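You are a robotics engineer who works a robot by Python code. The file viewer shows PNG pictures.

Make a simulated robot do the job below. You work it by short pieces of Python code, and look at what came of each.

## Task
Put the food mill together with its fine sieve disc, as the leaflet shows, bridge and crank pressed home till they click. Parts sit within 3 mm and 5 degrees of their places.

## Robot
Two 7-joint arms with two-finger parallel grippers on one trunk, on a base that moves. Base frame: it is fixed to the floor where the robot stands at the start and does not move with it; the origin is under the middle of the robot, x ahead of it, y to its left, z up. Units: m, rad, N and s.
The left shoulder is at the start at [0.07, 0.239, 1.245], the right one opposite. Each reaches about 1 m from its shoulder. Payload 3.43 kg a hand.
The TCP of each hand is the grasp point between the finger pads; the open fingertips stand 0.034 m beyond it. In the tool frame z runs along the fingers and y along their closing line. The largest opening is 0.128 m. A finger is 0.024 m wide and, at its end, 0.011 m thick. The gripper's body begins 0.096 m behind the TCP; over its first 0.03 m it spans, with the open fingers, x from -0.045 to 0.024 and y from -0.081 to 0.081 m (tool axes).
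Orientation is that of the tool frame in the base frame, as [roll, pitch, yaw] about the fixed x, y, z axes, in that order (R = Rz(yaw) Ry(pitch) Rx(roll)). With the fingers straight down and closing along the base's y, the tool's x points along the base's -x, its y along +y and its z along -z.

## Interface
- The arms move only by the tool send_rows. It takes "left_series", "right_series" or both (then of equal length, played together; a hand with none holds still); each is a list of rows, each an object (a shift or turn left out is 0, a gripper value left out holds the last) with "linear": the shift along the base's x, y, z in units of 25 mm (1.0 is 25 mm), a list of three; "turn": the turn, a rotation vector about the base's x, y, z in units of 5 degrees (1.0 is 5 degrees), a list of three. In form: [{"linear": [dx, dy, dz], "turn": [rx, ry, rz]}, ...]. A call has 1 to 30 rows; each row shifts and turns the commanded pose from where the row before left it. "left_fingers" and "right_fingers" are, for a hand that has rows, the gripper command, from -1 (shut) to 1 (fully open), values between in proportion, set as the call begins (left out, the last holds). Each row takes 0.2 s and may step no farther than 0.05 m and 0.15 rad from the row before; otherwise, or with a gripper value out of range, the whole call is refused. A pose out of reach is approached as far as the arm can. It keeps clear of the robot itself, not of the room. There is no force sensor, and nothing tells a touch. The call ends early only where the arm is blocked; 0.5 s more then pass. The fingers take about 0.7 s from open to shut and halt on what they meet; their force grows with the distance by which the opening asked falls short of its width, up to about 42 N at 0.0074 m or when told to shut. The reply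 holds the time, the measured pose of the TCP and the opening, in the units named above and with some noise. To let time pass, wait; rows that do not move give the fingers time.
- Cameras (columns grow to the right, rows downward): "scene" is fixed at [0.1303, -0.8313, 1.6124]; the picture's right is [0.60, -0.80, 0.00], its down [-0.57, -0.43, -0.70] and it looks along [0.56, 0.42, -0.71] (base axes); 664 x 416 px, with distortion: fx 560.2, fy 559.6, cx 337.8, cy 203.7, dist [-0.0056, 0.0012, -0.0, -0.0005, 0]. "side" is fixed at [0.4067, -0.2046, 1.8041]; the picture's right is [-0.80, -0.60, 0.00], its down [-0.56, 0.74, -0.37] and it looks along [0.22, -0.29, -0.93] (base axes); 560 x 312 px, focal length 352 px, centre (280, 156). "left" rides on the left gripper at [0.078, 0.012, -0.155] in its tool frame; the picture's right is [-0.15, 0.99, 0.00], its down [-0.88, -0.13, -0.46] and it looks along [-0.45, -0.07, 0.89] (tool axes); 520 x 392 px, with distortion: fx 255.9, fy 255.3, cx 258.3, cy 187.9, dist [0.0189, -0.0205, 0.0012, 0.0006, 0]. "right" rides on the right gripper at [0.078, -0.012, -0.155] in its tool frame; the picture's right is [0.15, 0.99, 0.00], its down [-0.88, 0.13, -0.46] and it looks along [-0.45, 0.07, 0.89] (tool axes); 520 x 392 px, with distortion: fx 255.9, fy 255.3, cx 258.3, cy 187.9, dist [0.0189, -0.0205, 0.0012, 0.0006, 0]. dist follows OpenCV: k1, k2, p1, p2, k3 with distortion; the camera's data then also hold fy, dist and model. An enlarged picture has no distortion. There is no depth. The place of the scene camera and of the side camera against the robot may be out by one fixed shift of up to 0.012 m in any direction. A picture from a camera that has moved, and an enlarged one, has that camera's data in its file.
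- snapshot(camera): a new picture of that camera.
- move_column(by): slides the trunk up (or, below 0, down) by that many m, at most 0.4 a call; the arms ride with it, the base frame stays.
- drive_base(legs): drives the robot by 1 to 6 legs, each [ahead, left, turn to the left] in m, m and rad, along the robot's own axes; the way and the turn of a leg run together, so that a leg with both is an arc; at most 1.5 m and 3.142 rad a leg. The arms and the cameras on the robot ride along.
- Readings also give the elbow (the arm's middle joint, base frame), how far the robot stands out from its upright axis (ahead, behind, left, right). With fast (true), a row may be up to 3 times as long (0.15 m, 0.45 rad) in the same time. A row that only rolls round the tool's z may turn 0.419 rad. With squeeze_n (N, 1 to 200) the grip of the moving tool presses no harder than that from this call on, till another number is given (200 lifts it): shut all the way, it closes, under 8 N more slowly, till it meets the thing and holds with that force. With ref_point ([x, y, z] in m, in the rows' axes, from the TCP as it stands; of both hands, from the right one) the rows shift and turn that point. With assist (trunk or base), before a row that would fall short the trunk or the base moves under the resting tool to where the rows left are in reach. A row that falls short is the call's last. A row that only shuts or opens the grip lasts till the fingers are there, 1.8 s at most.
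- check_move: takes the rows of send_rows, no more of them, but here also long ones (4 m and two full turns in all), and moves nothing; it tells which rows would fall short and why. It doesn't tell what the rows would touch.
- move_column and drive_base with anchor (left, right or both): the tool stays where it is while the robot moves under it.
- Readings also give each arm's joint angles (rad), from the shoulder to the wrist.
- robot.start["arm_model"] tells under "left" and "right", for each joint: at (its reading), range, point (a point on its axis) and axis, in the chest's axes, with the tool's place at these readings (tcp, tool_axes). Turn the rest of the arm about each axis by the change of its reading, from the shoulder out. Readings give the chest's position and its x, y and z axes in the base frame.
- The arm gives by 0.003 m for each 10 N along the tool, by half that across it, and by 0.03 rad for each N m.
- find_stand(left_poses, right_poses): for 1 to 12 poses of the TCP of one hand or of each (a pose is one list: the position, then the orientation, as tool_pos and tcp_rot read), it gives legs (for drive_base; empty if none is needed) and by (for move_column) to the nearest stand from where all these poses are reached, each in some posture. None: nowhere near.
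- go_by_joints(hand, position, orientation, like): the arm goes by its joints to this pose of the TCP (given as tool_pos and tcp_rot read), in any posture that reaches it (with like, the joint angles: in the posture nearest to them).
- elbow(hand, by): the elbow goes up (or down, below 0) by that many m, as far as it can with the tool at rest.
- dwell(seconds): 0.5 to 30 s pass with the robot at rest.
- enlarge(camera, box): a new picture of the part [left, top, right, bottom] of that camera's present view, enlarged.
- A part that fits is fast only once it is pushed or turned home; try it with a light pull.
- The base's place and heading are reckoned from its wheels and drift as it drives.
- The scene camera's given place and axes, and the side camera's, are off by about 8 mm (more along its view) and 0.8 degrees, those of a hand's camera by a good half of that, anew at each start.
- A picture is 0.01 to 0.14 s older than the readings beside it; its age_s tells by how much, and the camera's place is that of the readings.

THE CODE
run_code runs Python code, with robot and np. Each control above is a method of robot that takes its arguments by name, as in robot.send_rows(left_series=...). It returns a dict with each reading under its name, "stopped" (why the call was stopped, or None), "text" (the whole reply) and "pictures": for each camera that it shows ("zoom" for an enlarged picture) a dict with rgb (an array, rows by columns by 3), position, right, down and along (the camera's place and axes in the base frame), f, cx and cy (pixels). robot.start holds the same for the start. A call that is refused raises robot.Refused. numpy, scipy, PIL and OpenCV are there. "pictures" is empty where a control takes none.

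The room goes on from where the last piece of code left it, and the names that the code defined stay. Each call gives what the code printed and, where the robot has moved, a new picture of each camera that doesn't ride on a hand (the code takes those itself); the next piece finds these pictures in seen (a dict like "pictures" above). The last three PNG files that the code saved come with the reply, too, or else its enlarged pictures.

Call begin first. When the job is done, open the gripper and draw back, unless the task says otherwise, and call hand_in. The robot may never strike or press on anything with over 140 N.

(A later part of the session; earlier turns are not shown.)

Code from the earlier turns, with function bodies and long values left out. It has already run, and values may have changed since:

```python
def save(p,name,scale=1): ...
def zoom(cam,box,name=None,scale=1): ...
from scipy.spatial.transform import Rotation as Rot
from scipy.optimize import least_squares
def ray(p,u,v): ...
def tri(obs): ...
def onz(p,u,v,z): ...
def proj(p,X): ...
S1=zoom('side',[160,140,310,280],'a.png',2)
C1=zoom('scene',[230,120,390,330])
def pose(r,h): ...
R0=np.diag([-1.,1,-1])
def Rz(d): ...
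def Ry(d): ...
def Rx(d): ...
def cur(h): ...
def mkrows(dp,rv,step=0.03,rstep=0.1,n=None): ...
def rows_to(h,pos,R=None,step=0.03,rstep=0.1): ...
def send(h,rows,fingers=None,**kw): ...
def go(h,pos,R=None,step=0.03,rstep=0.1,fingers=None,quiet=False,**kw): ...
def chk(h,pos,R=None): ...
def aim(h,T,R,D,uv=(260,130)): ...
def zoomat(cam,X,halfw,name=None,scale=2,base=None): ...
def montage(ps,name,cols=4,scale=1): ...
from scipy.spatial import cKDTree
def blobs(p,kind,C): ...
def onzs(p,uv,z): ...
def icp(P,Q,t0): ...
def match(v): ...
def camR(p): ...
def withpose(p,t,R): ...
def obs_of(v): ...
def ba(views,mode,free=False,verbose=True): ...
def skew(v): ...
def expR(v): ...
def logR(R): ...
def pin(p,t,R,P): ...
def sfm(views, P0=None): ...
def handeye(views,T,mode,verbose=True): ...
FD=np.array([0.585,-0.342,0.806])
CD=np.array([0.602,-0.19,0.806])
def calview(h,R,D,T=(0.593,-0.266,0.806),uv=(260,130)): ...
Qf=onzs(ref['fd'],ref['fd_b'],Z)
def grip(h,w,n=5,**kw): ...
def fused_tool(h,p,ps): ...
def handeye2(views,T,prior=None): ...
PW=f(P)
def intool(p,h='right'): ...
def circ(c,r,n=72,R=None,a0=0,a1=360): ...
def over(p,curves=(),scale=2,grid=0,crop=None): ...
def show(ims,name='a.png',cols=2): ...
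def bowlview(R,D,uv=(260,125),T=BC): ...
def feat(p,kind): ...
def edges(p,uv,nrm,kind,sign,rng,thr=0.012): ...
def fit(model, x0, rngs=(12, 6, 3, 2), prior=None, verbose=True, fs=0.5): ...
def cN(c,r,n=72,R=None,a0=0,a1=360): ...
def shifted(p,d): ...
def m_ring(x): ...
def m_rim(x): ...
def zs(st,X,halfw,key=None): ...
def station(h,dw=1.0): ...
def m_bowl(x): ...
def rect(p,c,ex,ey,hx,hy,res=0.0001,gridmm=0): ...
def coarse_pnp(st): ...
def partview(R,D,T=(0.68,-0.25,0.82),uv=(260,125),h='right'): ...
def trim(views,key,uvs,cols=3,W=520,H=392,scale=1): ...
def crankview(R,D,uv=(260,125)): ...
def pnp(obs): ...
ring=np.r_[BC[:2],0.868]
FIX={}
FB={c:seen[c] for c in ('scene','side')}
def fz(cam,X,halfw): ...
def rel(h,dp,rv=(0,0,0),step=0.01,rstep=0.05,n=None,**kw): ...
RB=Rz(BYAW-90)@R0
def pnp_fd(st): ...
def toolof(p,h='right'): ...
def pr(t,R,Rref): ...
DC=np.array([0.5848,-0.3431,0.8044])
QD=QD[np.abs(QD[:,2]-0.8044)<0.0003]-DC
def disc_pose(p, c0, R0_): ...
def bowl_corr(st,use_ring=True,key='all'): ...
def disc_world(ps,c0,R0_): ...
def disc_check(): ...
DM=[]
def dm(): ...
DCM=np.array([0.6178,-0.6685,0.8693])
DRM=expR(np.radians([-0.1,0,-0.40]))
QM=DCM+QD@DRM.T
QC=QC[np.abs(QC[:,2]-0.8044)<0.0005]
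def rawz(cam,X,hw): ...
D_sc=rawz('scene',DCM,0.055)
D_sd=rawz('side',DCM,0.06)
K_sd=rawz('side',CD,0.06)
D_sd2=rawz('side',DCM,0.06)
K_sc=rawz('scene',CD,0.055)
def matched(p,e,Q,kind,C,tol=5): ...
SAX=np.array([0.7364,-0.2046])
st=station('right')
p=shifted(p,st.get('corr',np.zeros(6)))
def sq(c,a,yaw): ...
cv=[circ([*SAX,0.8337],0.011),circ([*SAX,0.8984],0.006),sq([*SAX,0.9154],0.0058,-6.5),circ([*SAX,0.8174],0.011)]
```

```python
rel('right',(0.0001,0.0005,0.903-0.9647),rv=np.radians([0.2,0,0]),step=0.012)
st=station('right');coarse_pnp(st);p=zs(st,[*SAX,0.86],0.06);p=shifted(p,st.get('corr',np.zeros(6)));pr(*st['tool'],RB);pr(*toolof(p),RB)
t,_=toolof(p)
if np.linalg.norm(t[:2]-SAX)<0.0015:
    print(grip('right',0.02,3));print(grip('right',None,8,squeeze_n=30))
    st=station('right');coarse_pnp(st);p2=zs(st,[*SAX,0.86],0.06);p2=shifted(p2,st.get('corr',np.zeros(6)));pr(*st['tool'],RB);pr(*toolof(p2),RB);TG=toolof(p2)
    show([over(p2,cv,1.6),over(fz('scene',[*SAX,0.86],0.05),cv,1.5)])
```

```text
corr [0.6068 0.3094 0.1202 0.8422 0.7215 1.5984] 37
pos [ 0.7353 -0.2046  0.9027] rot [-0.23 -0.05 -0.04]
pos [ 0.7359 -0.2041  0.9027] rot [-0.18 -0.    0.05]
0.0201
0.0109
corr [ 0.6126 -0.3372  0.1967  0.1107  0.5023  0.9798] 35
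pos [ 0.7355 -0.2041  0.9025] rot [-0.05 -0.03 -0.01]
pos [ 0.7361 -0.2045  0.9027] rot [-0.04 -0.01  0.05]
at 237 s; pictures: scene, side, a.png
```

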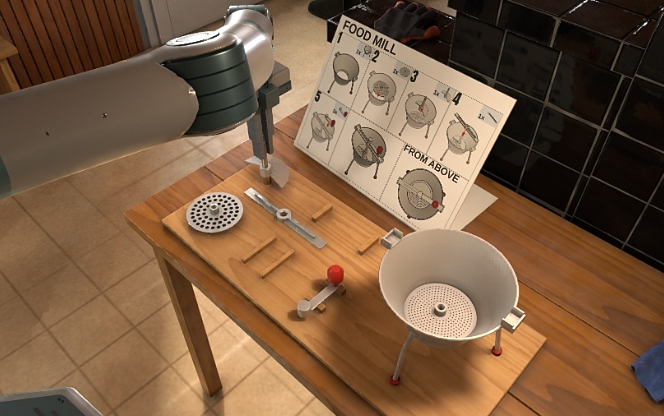

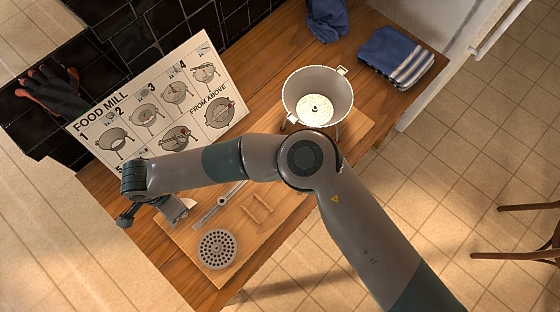

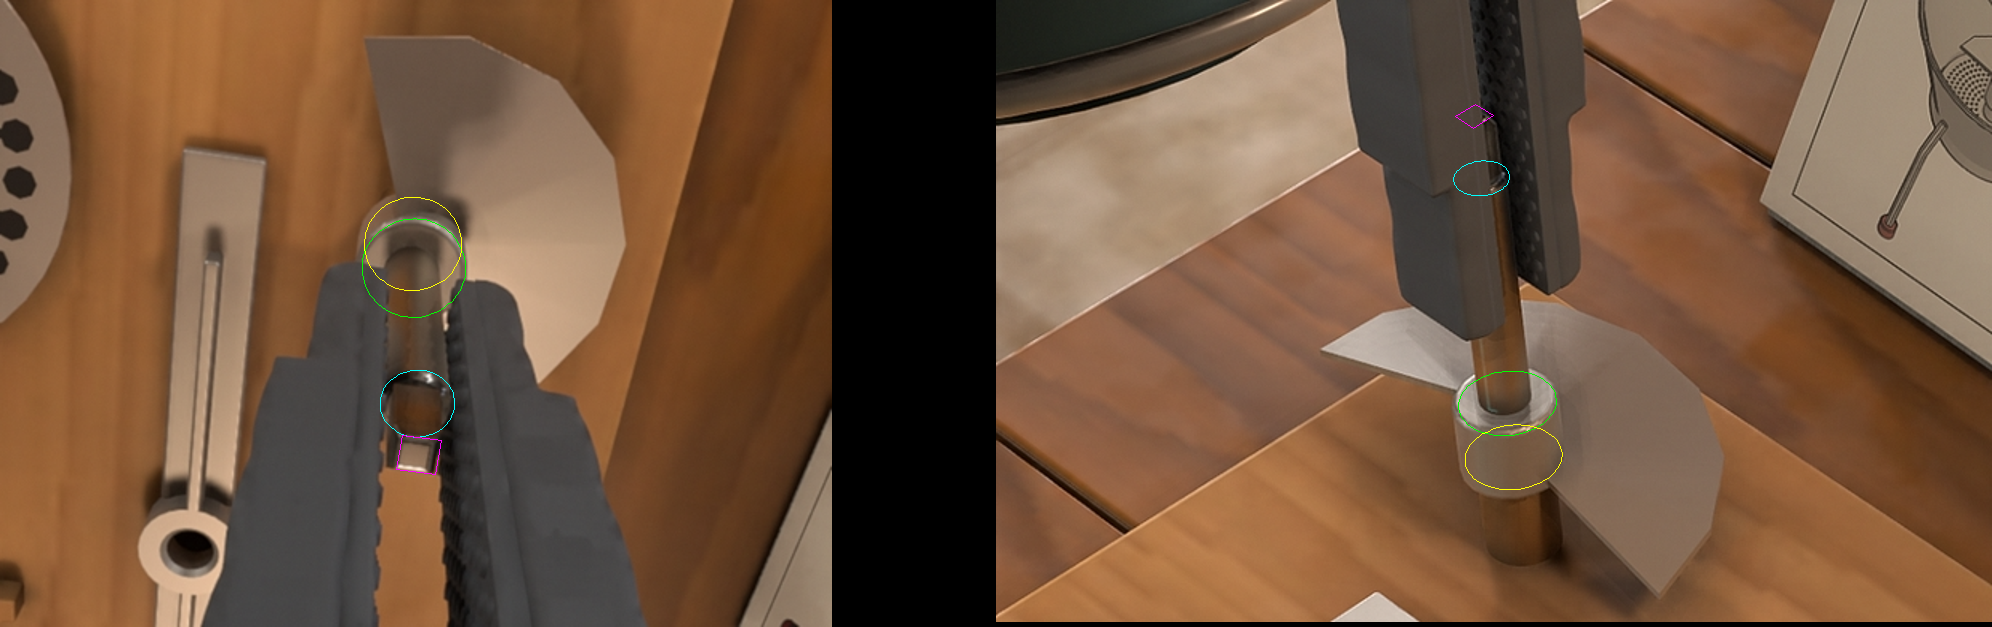

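```python
rel('right',(0,0,0.03),step=0.004)
a=fz('scene',[*SAX,0.84],0.05)
rel('right',(0,0,0.13),step=0.02)
go('right',(0.68,-0.27,1.10),RB,step=0.02)
RL=Rz(-45)@Ry(-65)@R0
posL=aim('left',(0.68,-0.27,1.02),RL,0.32,(260,150));print(posL,chk('left',posL,RL))
show([over(a,[],1.5)],cols=1)
```

```text
right [ 0.6806 -0.2705  1.0998] err mm [ 0.6 -0.5 -0.2] rot err [ 0.02  0.15 -0.  ] w 0.0109
[ 0.5788 -0.1662  1.0599] every row is in reach
at 242 s; pictures: scene, side, a.png
```

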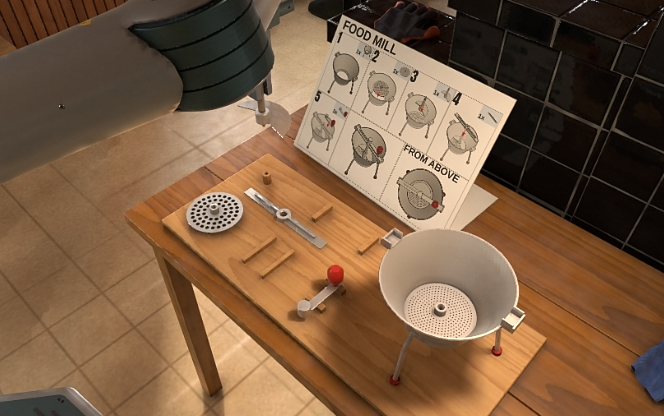

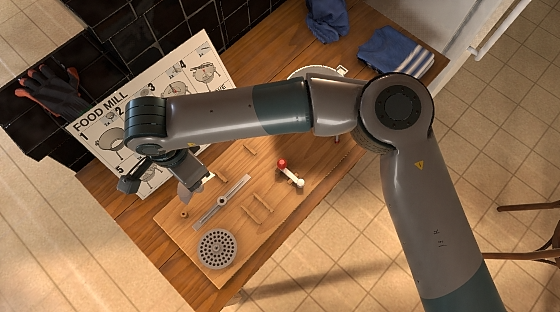

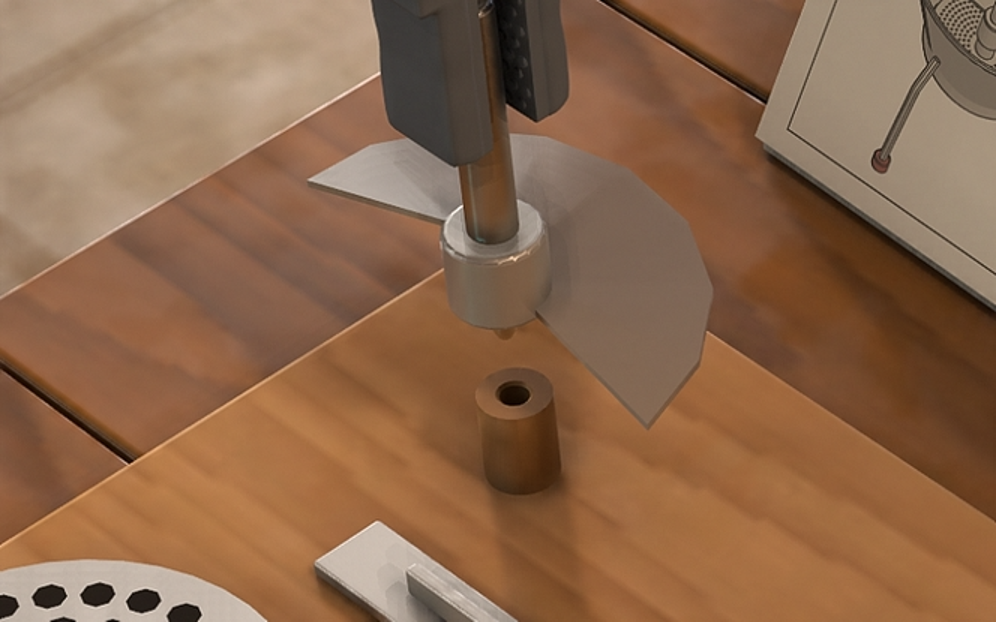

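```python
posL=aim('left',(0.68,-0.27,1.02),RL,0.37,(260,150))
go('left',posL+[-0.06,0.06,0.05],RL);go('left',posL,RL,step=0.02)
sl=station('left');sr=station('right',0);t,R=sr['tool'];print(t)
AX0=TG[1].T@(np.array([*SAX,0.8174])-TG[0]);print(AX0)
cb=t+R@AX0
pl=zs(sl,cb+[0,0,0.01],0.04);ps=fz('scene',cb,0.05);ph=zs(sr,cb,0.06)
cv=[circ(cb,0.0115),circ(cb+[0,0,0.0163],0.0115),np.array([cb+[0,0,0.09],cb-[0,0,0.02]])]
show([over(pl,cv,1.8),over(ps,cv,1.4),over(ph,cv,1.5)])
```

```text
left [ 0.475  -0.0009  1.1437] err mm [-10.2  68.7  28.2] rot err [ 7.93 20.14 12.74] w 0.1282
left [ 0.5456 -0.1292  1.0656] err mm [0.4 0.4 0.1] rot err [0.19 0.17 0.13] w 0.1282
[ 0.68   -0.2711  1.0993]
[-0.0001  0.0003  0.0853]
at 249 s; pictures: scene, side, a.png
```

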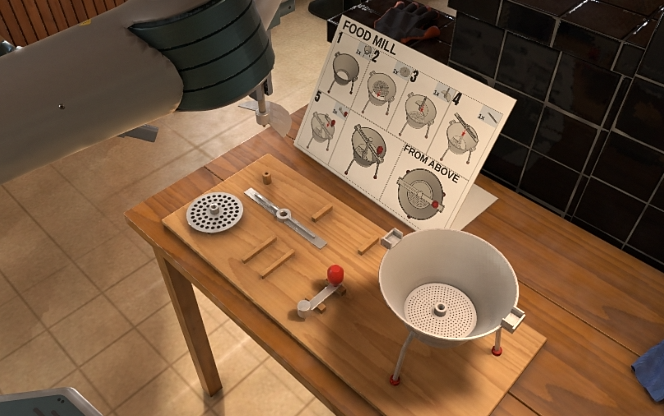

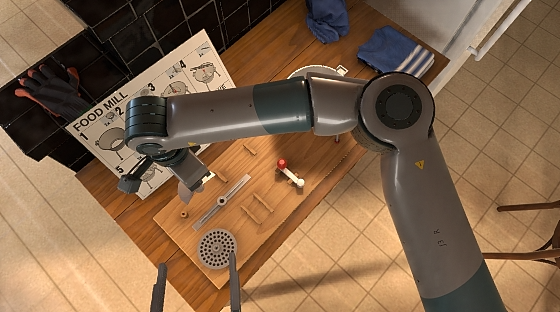

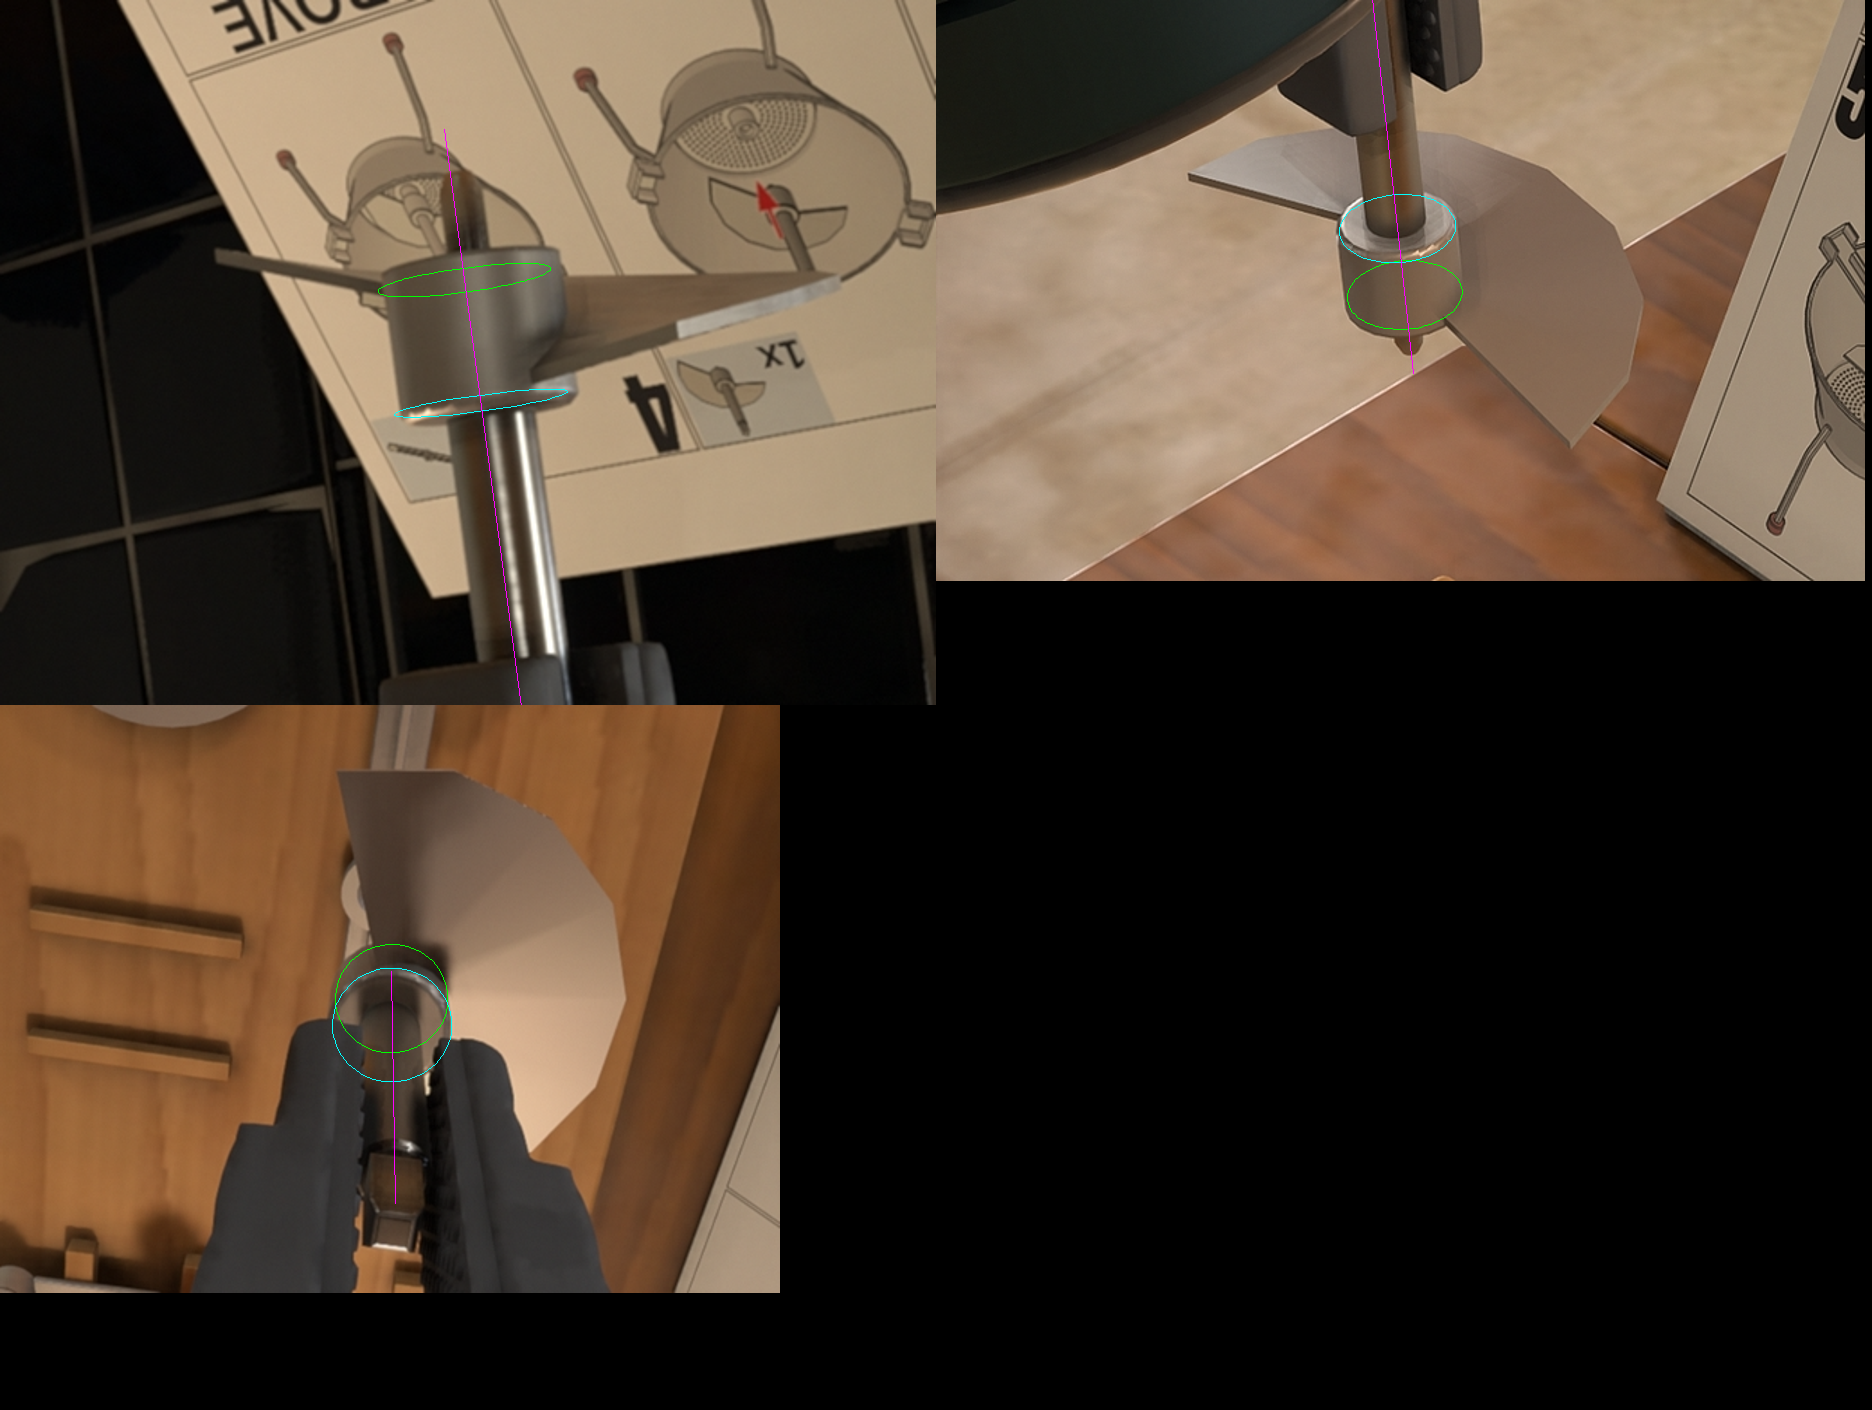

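```python
go('left',posL+[-0.08,0.12,0.06],RL)
go('right',(0.6178,-0.6685,1.10),RB,step=0.025)
go('right',(0.6178,-0.6685,0.995),RB,step=0.012)
def pnp_m(st,hw=0.062):
    p=zs(st,DCM,hw,'fd');b=blobs(p,'fd',DCM);Q=QM
    X=onzs(p,b,DCM[2]);d,j=cKDTree(X).query(Q);ok=d<0.002
    s=least_squares(lambda e:np.r_[(proj(shifted(p,e),Q[ok])-b[j[ok]]).ravel()/0.15,e/np.array([.0007]*3+[.0012]*3)],np.zeros(6),loss='cauchy',x_scale=0.001)
    print('corr',s.x*1000,ok.sum(),np.median(abs(s.fun)));return s.x
def shaft_check():
    st=station('right');e=pnp_m(st);q=shifted(st['fd'],e);pr(*st['tool'],RB);t,R=toolof(q);pr(t,R,RB)
    cb=t+R@(AX0+[0,0,0.0024]);print('collar bottom',cb)
    cv=[circ(cb,0.0118),circ(cb+[0,0,0.0187],0.0115),np.array([cb+[0,0,0.09],cb-[0,0,0.011]]),circ(DCM+[0,0,0.013],0.009)]
    show([over(q,cv,1.4),over(fz('scene',DCM+[0,0,0.02],0.05),cv,1.3),over(fz('side',DCM+[0,0,0.02],0.05),cv,1.5)]);return cb
cb=shaft_check()
```

```text
left [ 0.4959 -0.0558  1.1031] err mm [ 30.7 -46.2 -22.4] rot err [-0.    0.12  0.15] w 0.1282
right [ 0.6178 -0.667   1.0975] err mm [ 0.   1.5 -2.5] rot err [-0.15 -0.31  0.11] w 0.0109
right [ 0.6179 -0.6691  0.9981] err mm [ 0.1 -0.6  3.1] rot err [0.3  0.12 0.  ] w 0.0109
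corr [-0.053   0.0279 -0.2939  1.441   0.0377  0.2836] 32 0.21341858151690948
pos [ 0.6185 -0.6695  0.9977] rot [0.3  0.18 0.04]
pos [ 0.6185 -0.6693  0.9973] rot [0.39 0.19 0.05]
collar bottom [ 0.6185 -0.6688  0.9096]
at 258 s; pictures: scene, side, a.png
```

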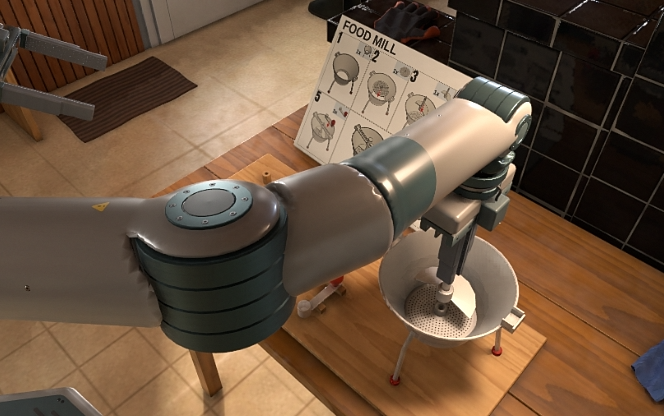

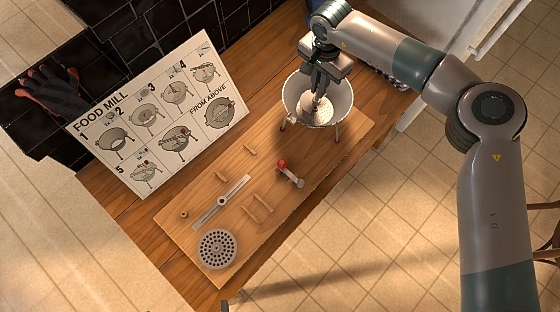

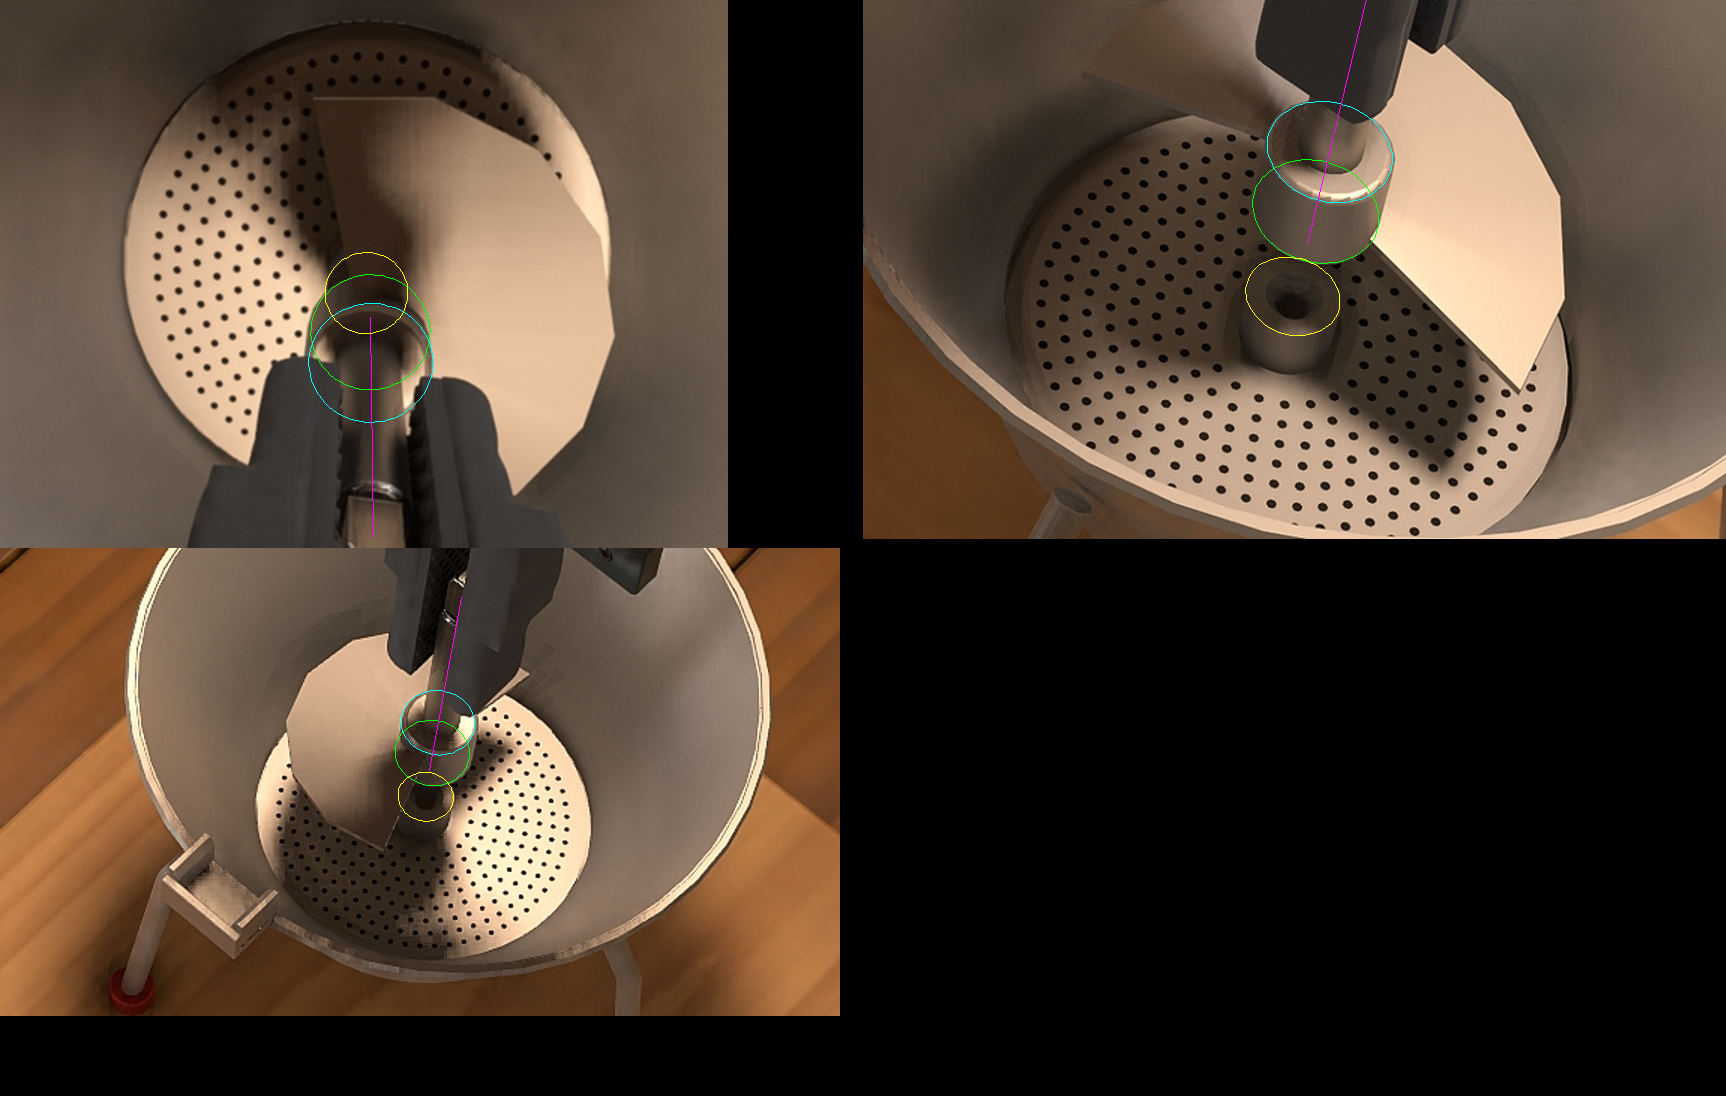

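```python
rel('right',(-0.0005,0.0007,-0.016),rv=np.radians([-0.35,-0.15,0]),step=0.004)
cb=shaft_check()
```

```text
corr [-0.3052 -0.1958 -0.3672 -0.0284  0.2828  0.9363] 31 0.20848231545064286
pos [ 0.6181 -0.668   0.9816] rot [ 0.04 -0.06 -0.  ]
pos [ 0.6178 -0.6682  0.9813] rot [ 0.04 -0.05  0.05]
collar bottom [ 0.6182 -0.6682  0.8936]
at 261 s; pictures: scene, side, a.png
```

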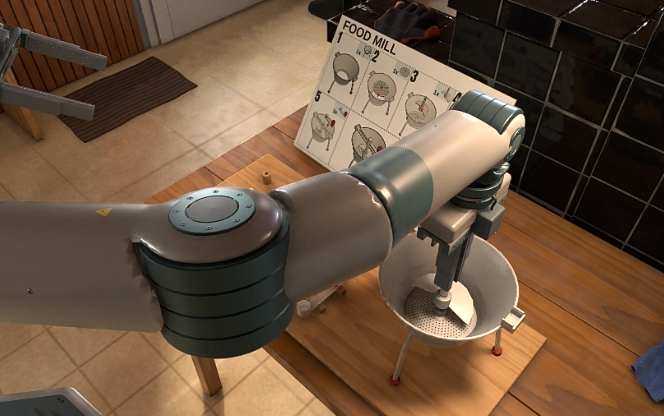

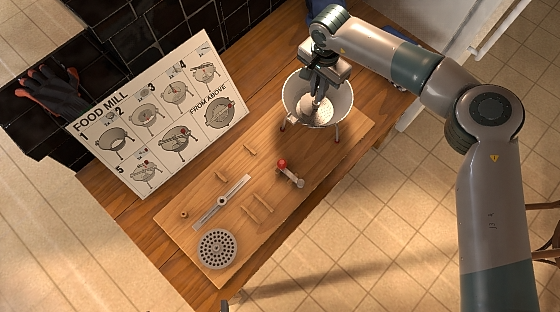

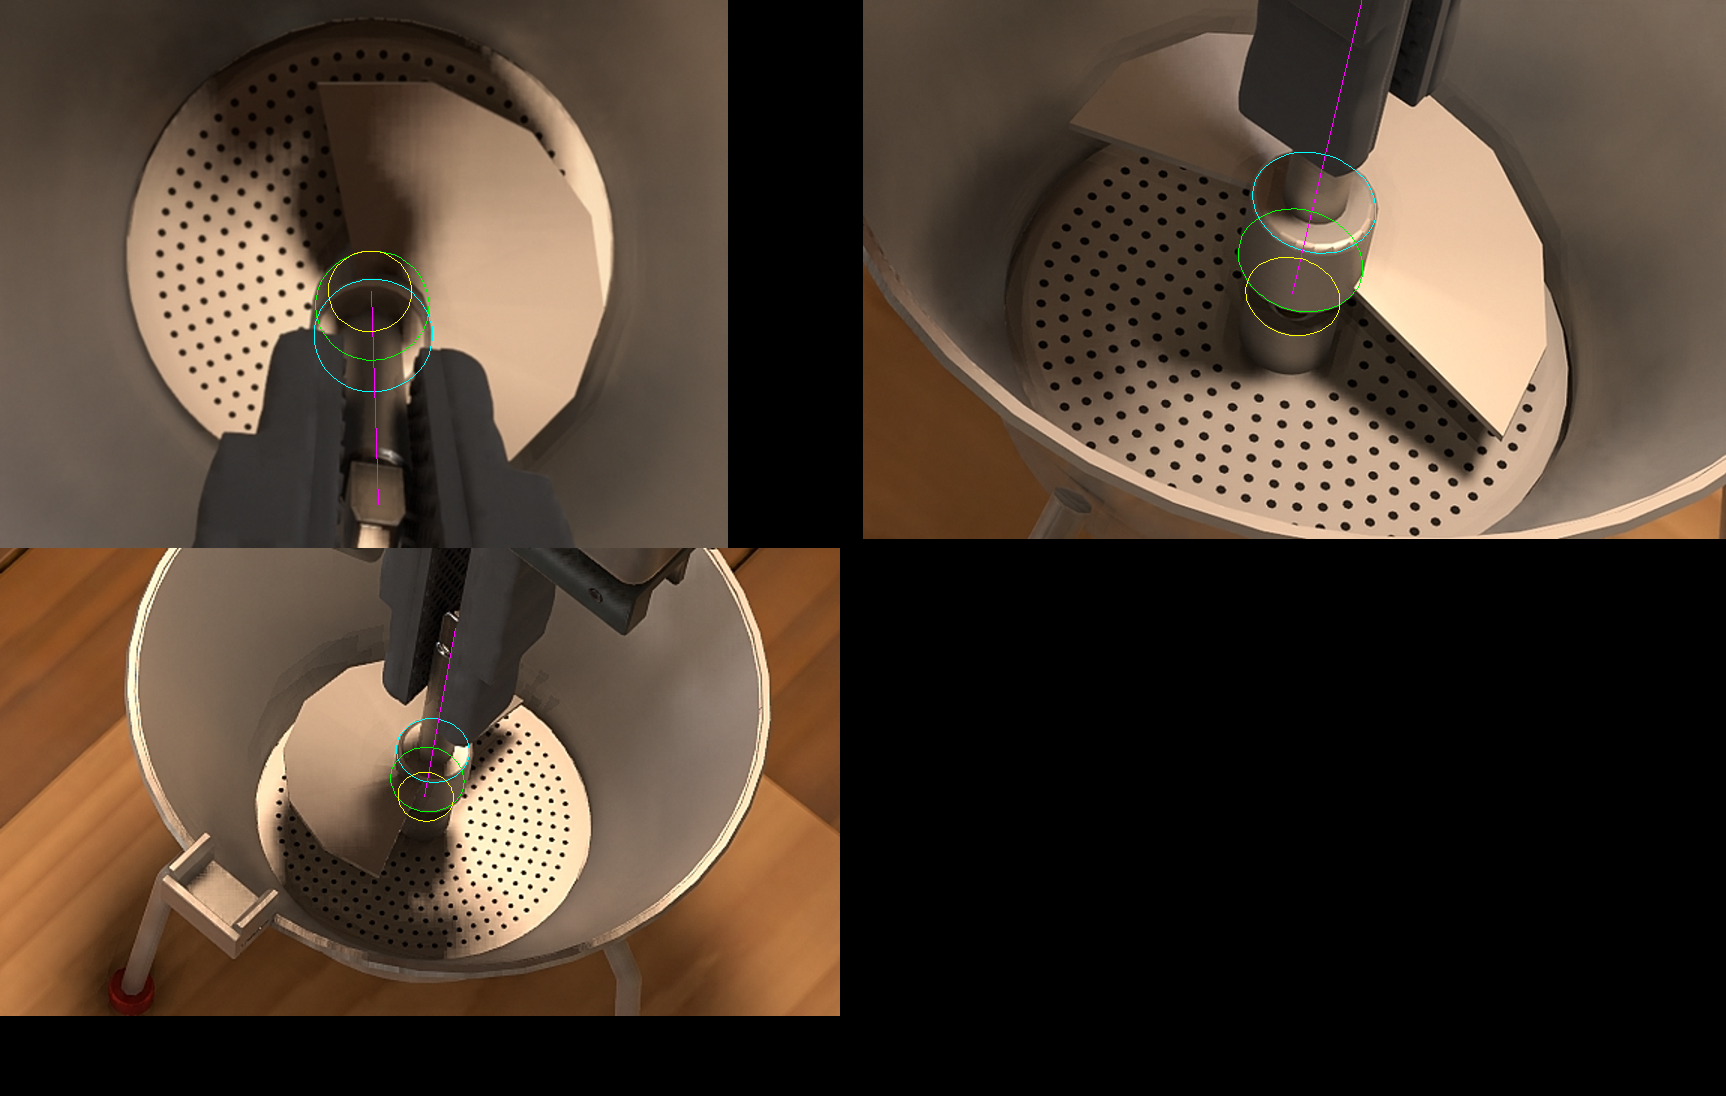

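```python
rel('right',(-0.0002,-0.0001,-0.0125),step=0.002)
cb=shaft_check()
```

```text
corr [-0.4582 -0.2118 -0.2173  0.5506  0.1454  0.5675] 29 0.21223415126608342
pos [ 0.6191 -0.6684  0.9698] rot [-0.04 -0.02  0.02]
pos [ 0.6187 -0.6685  0.9695] rot [-0.01 -0.02  0.05]
collar bottom [ 0.619  -0.6686  0.8818]
at 264 s; pictures: scene, side, a.png
```

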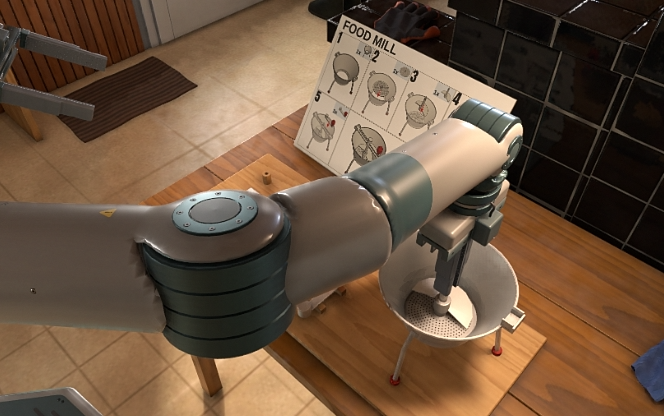

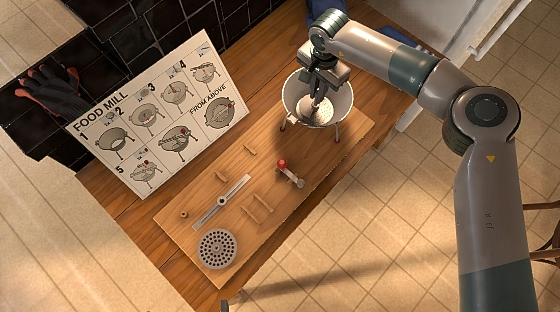

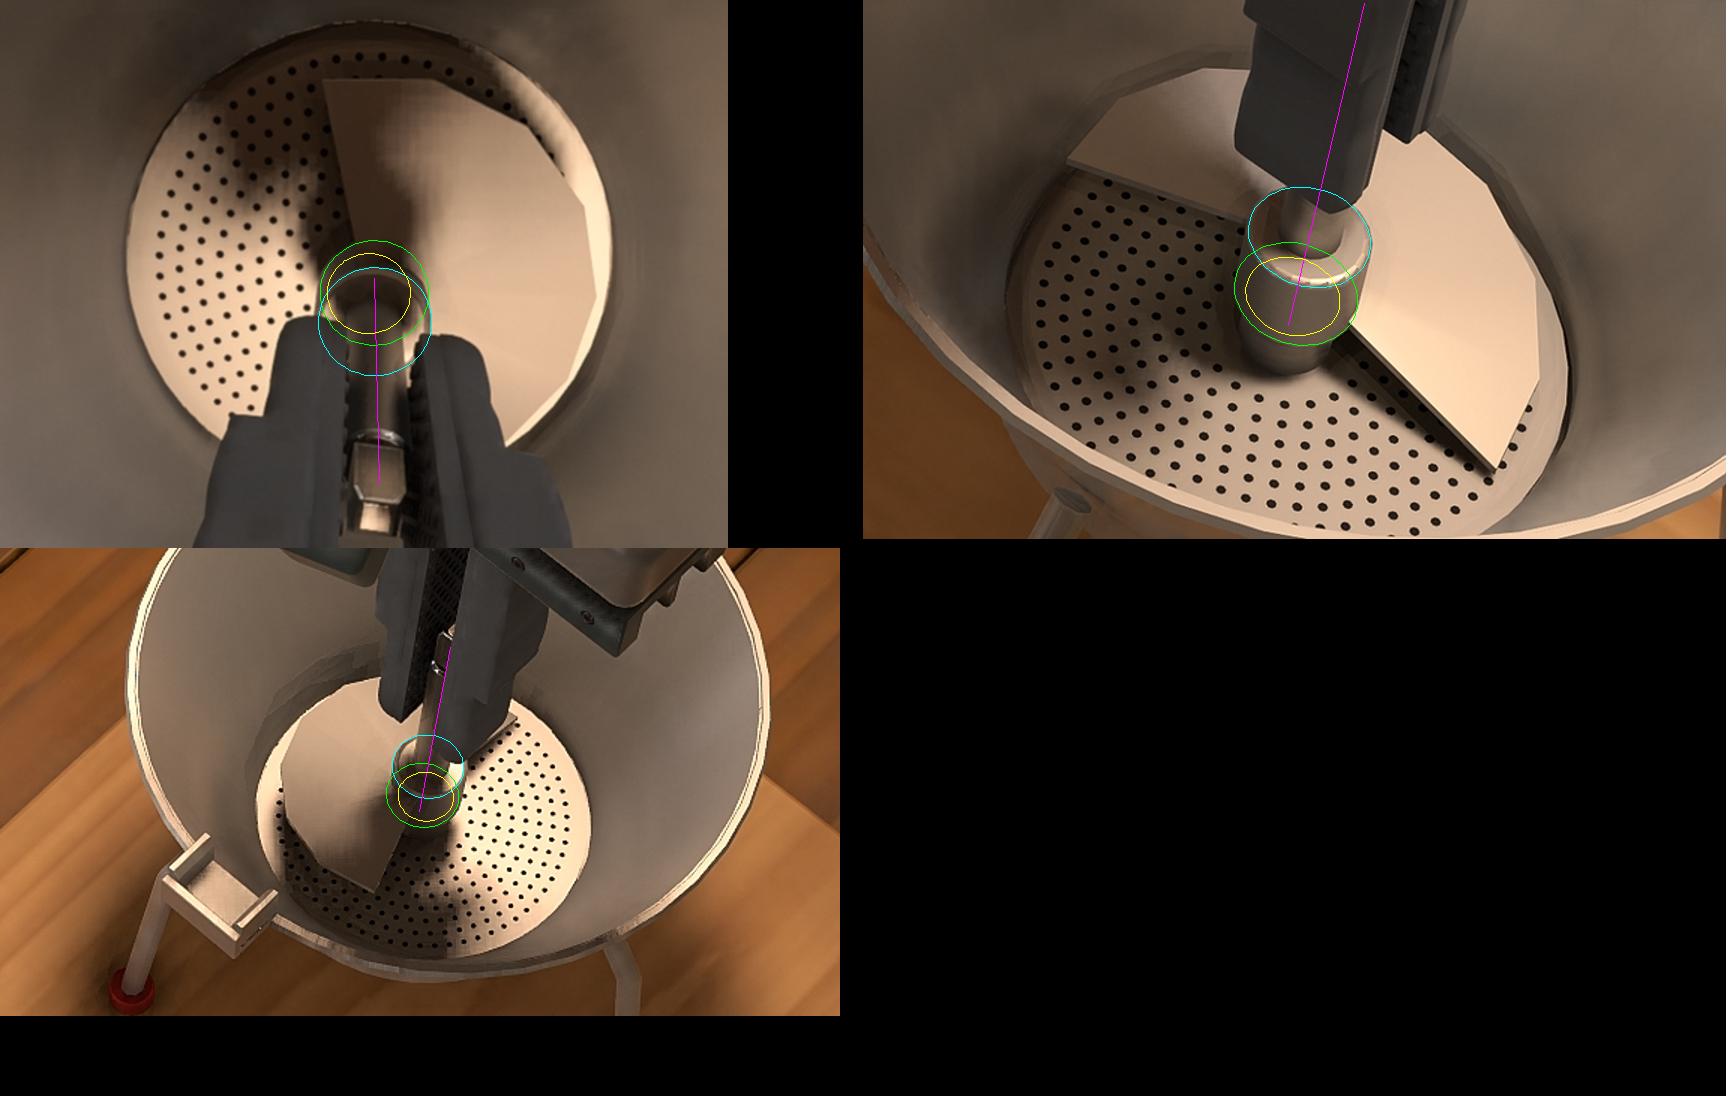

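```python
rel('right',(-0.0008,0,-0.001),n=2)
cb=shaft_check()
print(grip('right',0.04,6))
rel('right',(0,0,0.07),step=0.012)
grip('right',0.1)
def shaft_views():
    st=station('right');e=pnp_m(st);zs(st,[*DCM[:2],0.975],0.02,'top');zs(st,[*DCM[:2],0.92],0.07,'sh')
    for k in ('top','sh','fd'): st[k]=shifted(st[k],e)
    return st
SV=[shaft_views()]
cv=[circ([*DCM[:2],0.901],0.0115),circ([*DCM[:2],0.9657],0.006),sq([*DCM[:2],0.9827],0.0058,-6.5)]
a=fz('scene',[*DCM[:2],0.97],0.02);b=fz('side',[*DCM[:2],0.97],0.02)
show([over(SV[0]['sh'],cv,1.4),over(SV[0]['top'],cv,1.4),over(a,cv,1.2),over(b,cv,1.4)],'b.png')
```

```text
corr [-0.47   -0.4235 -0.2566  0.078   0.4102  0.4876] 28 0.2336869394704877
pos [ 0.6181 -0.6675  0.9699] rot [ 0.01 -0.26  0.07]
pos [ 0.6176 -0.668   0.9696] rot [ 0.02 -0.24  0.1 ]
collar bottom [ 0.6183 -0.668   0.8819]
0.04
corr [-0.0312 -0.5963  0.3329 -0.7032 -0.0855  0.5338] 35 0.13520254456115785
at 271 s; pictures: scene, side, a.png, b.png
```

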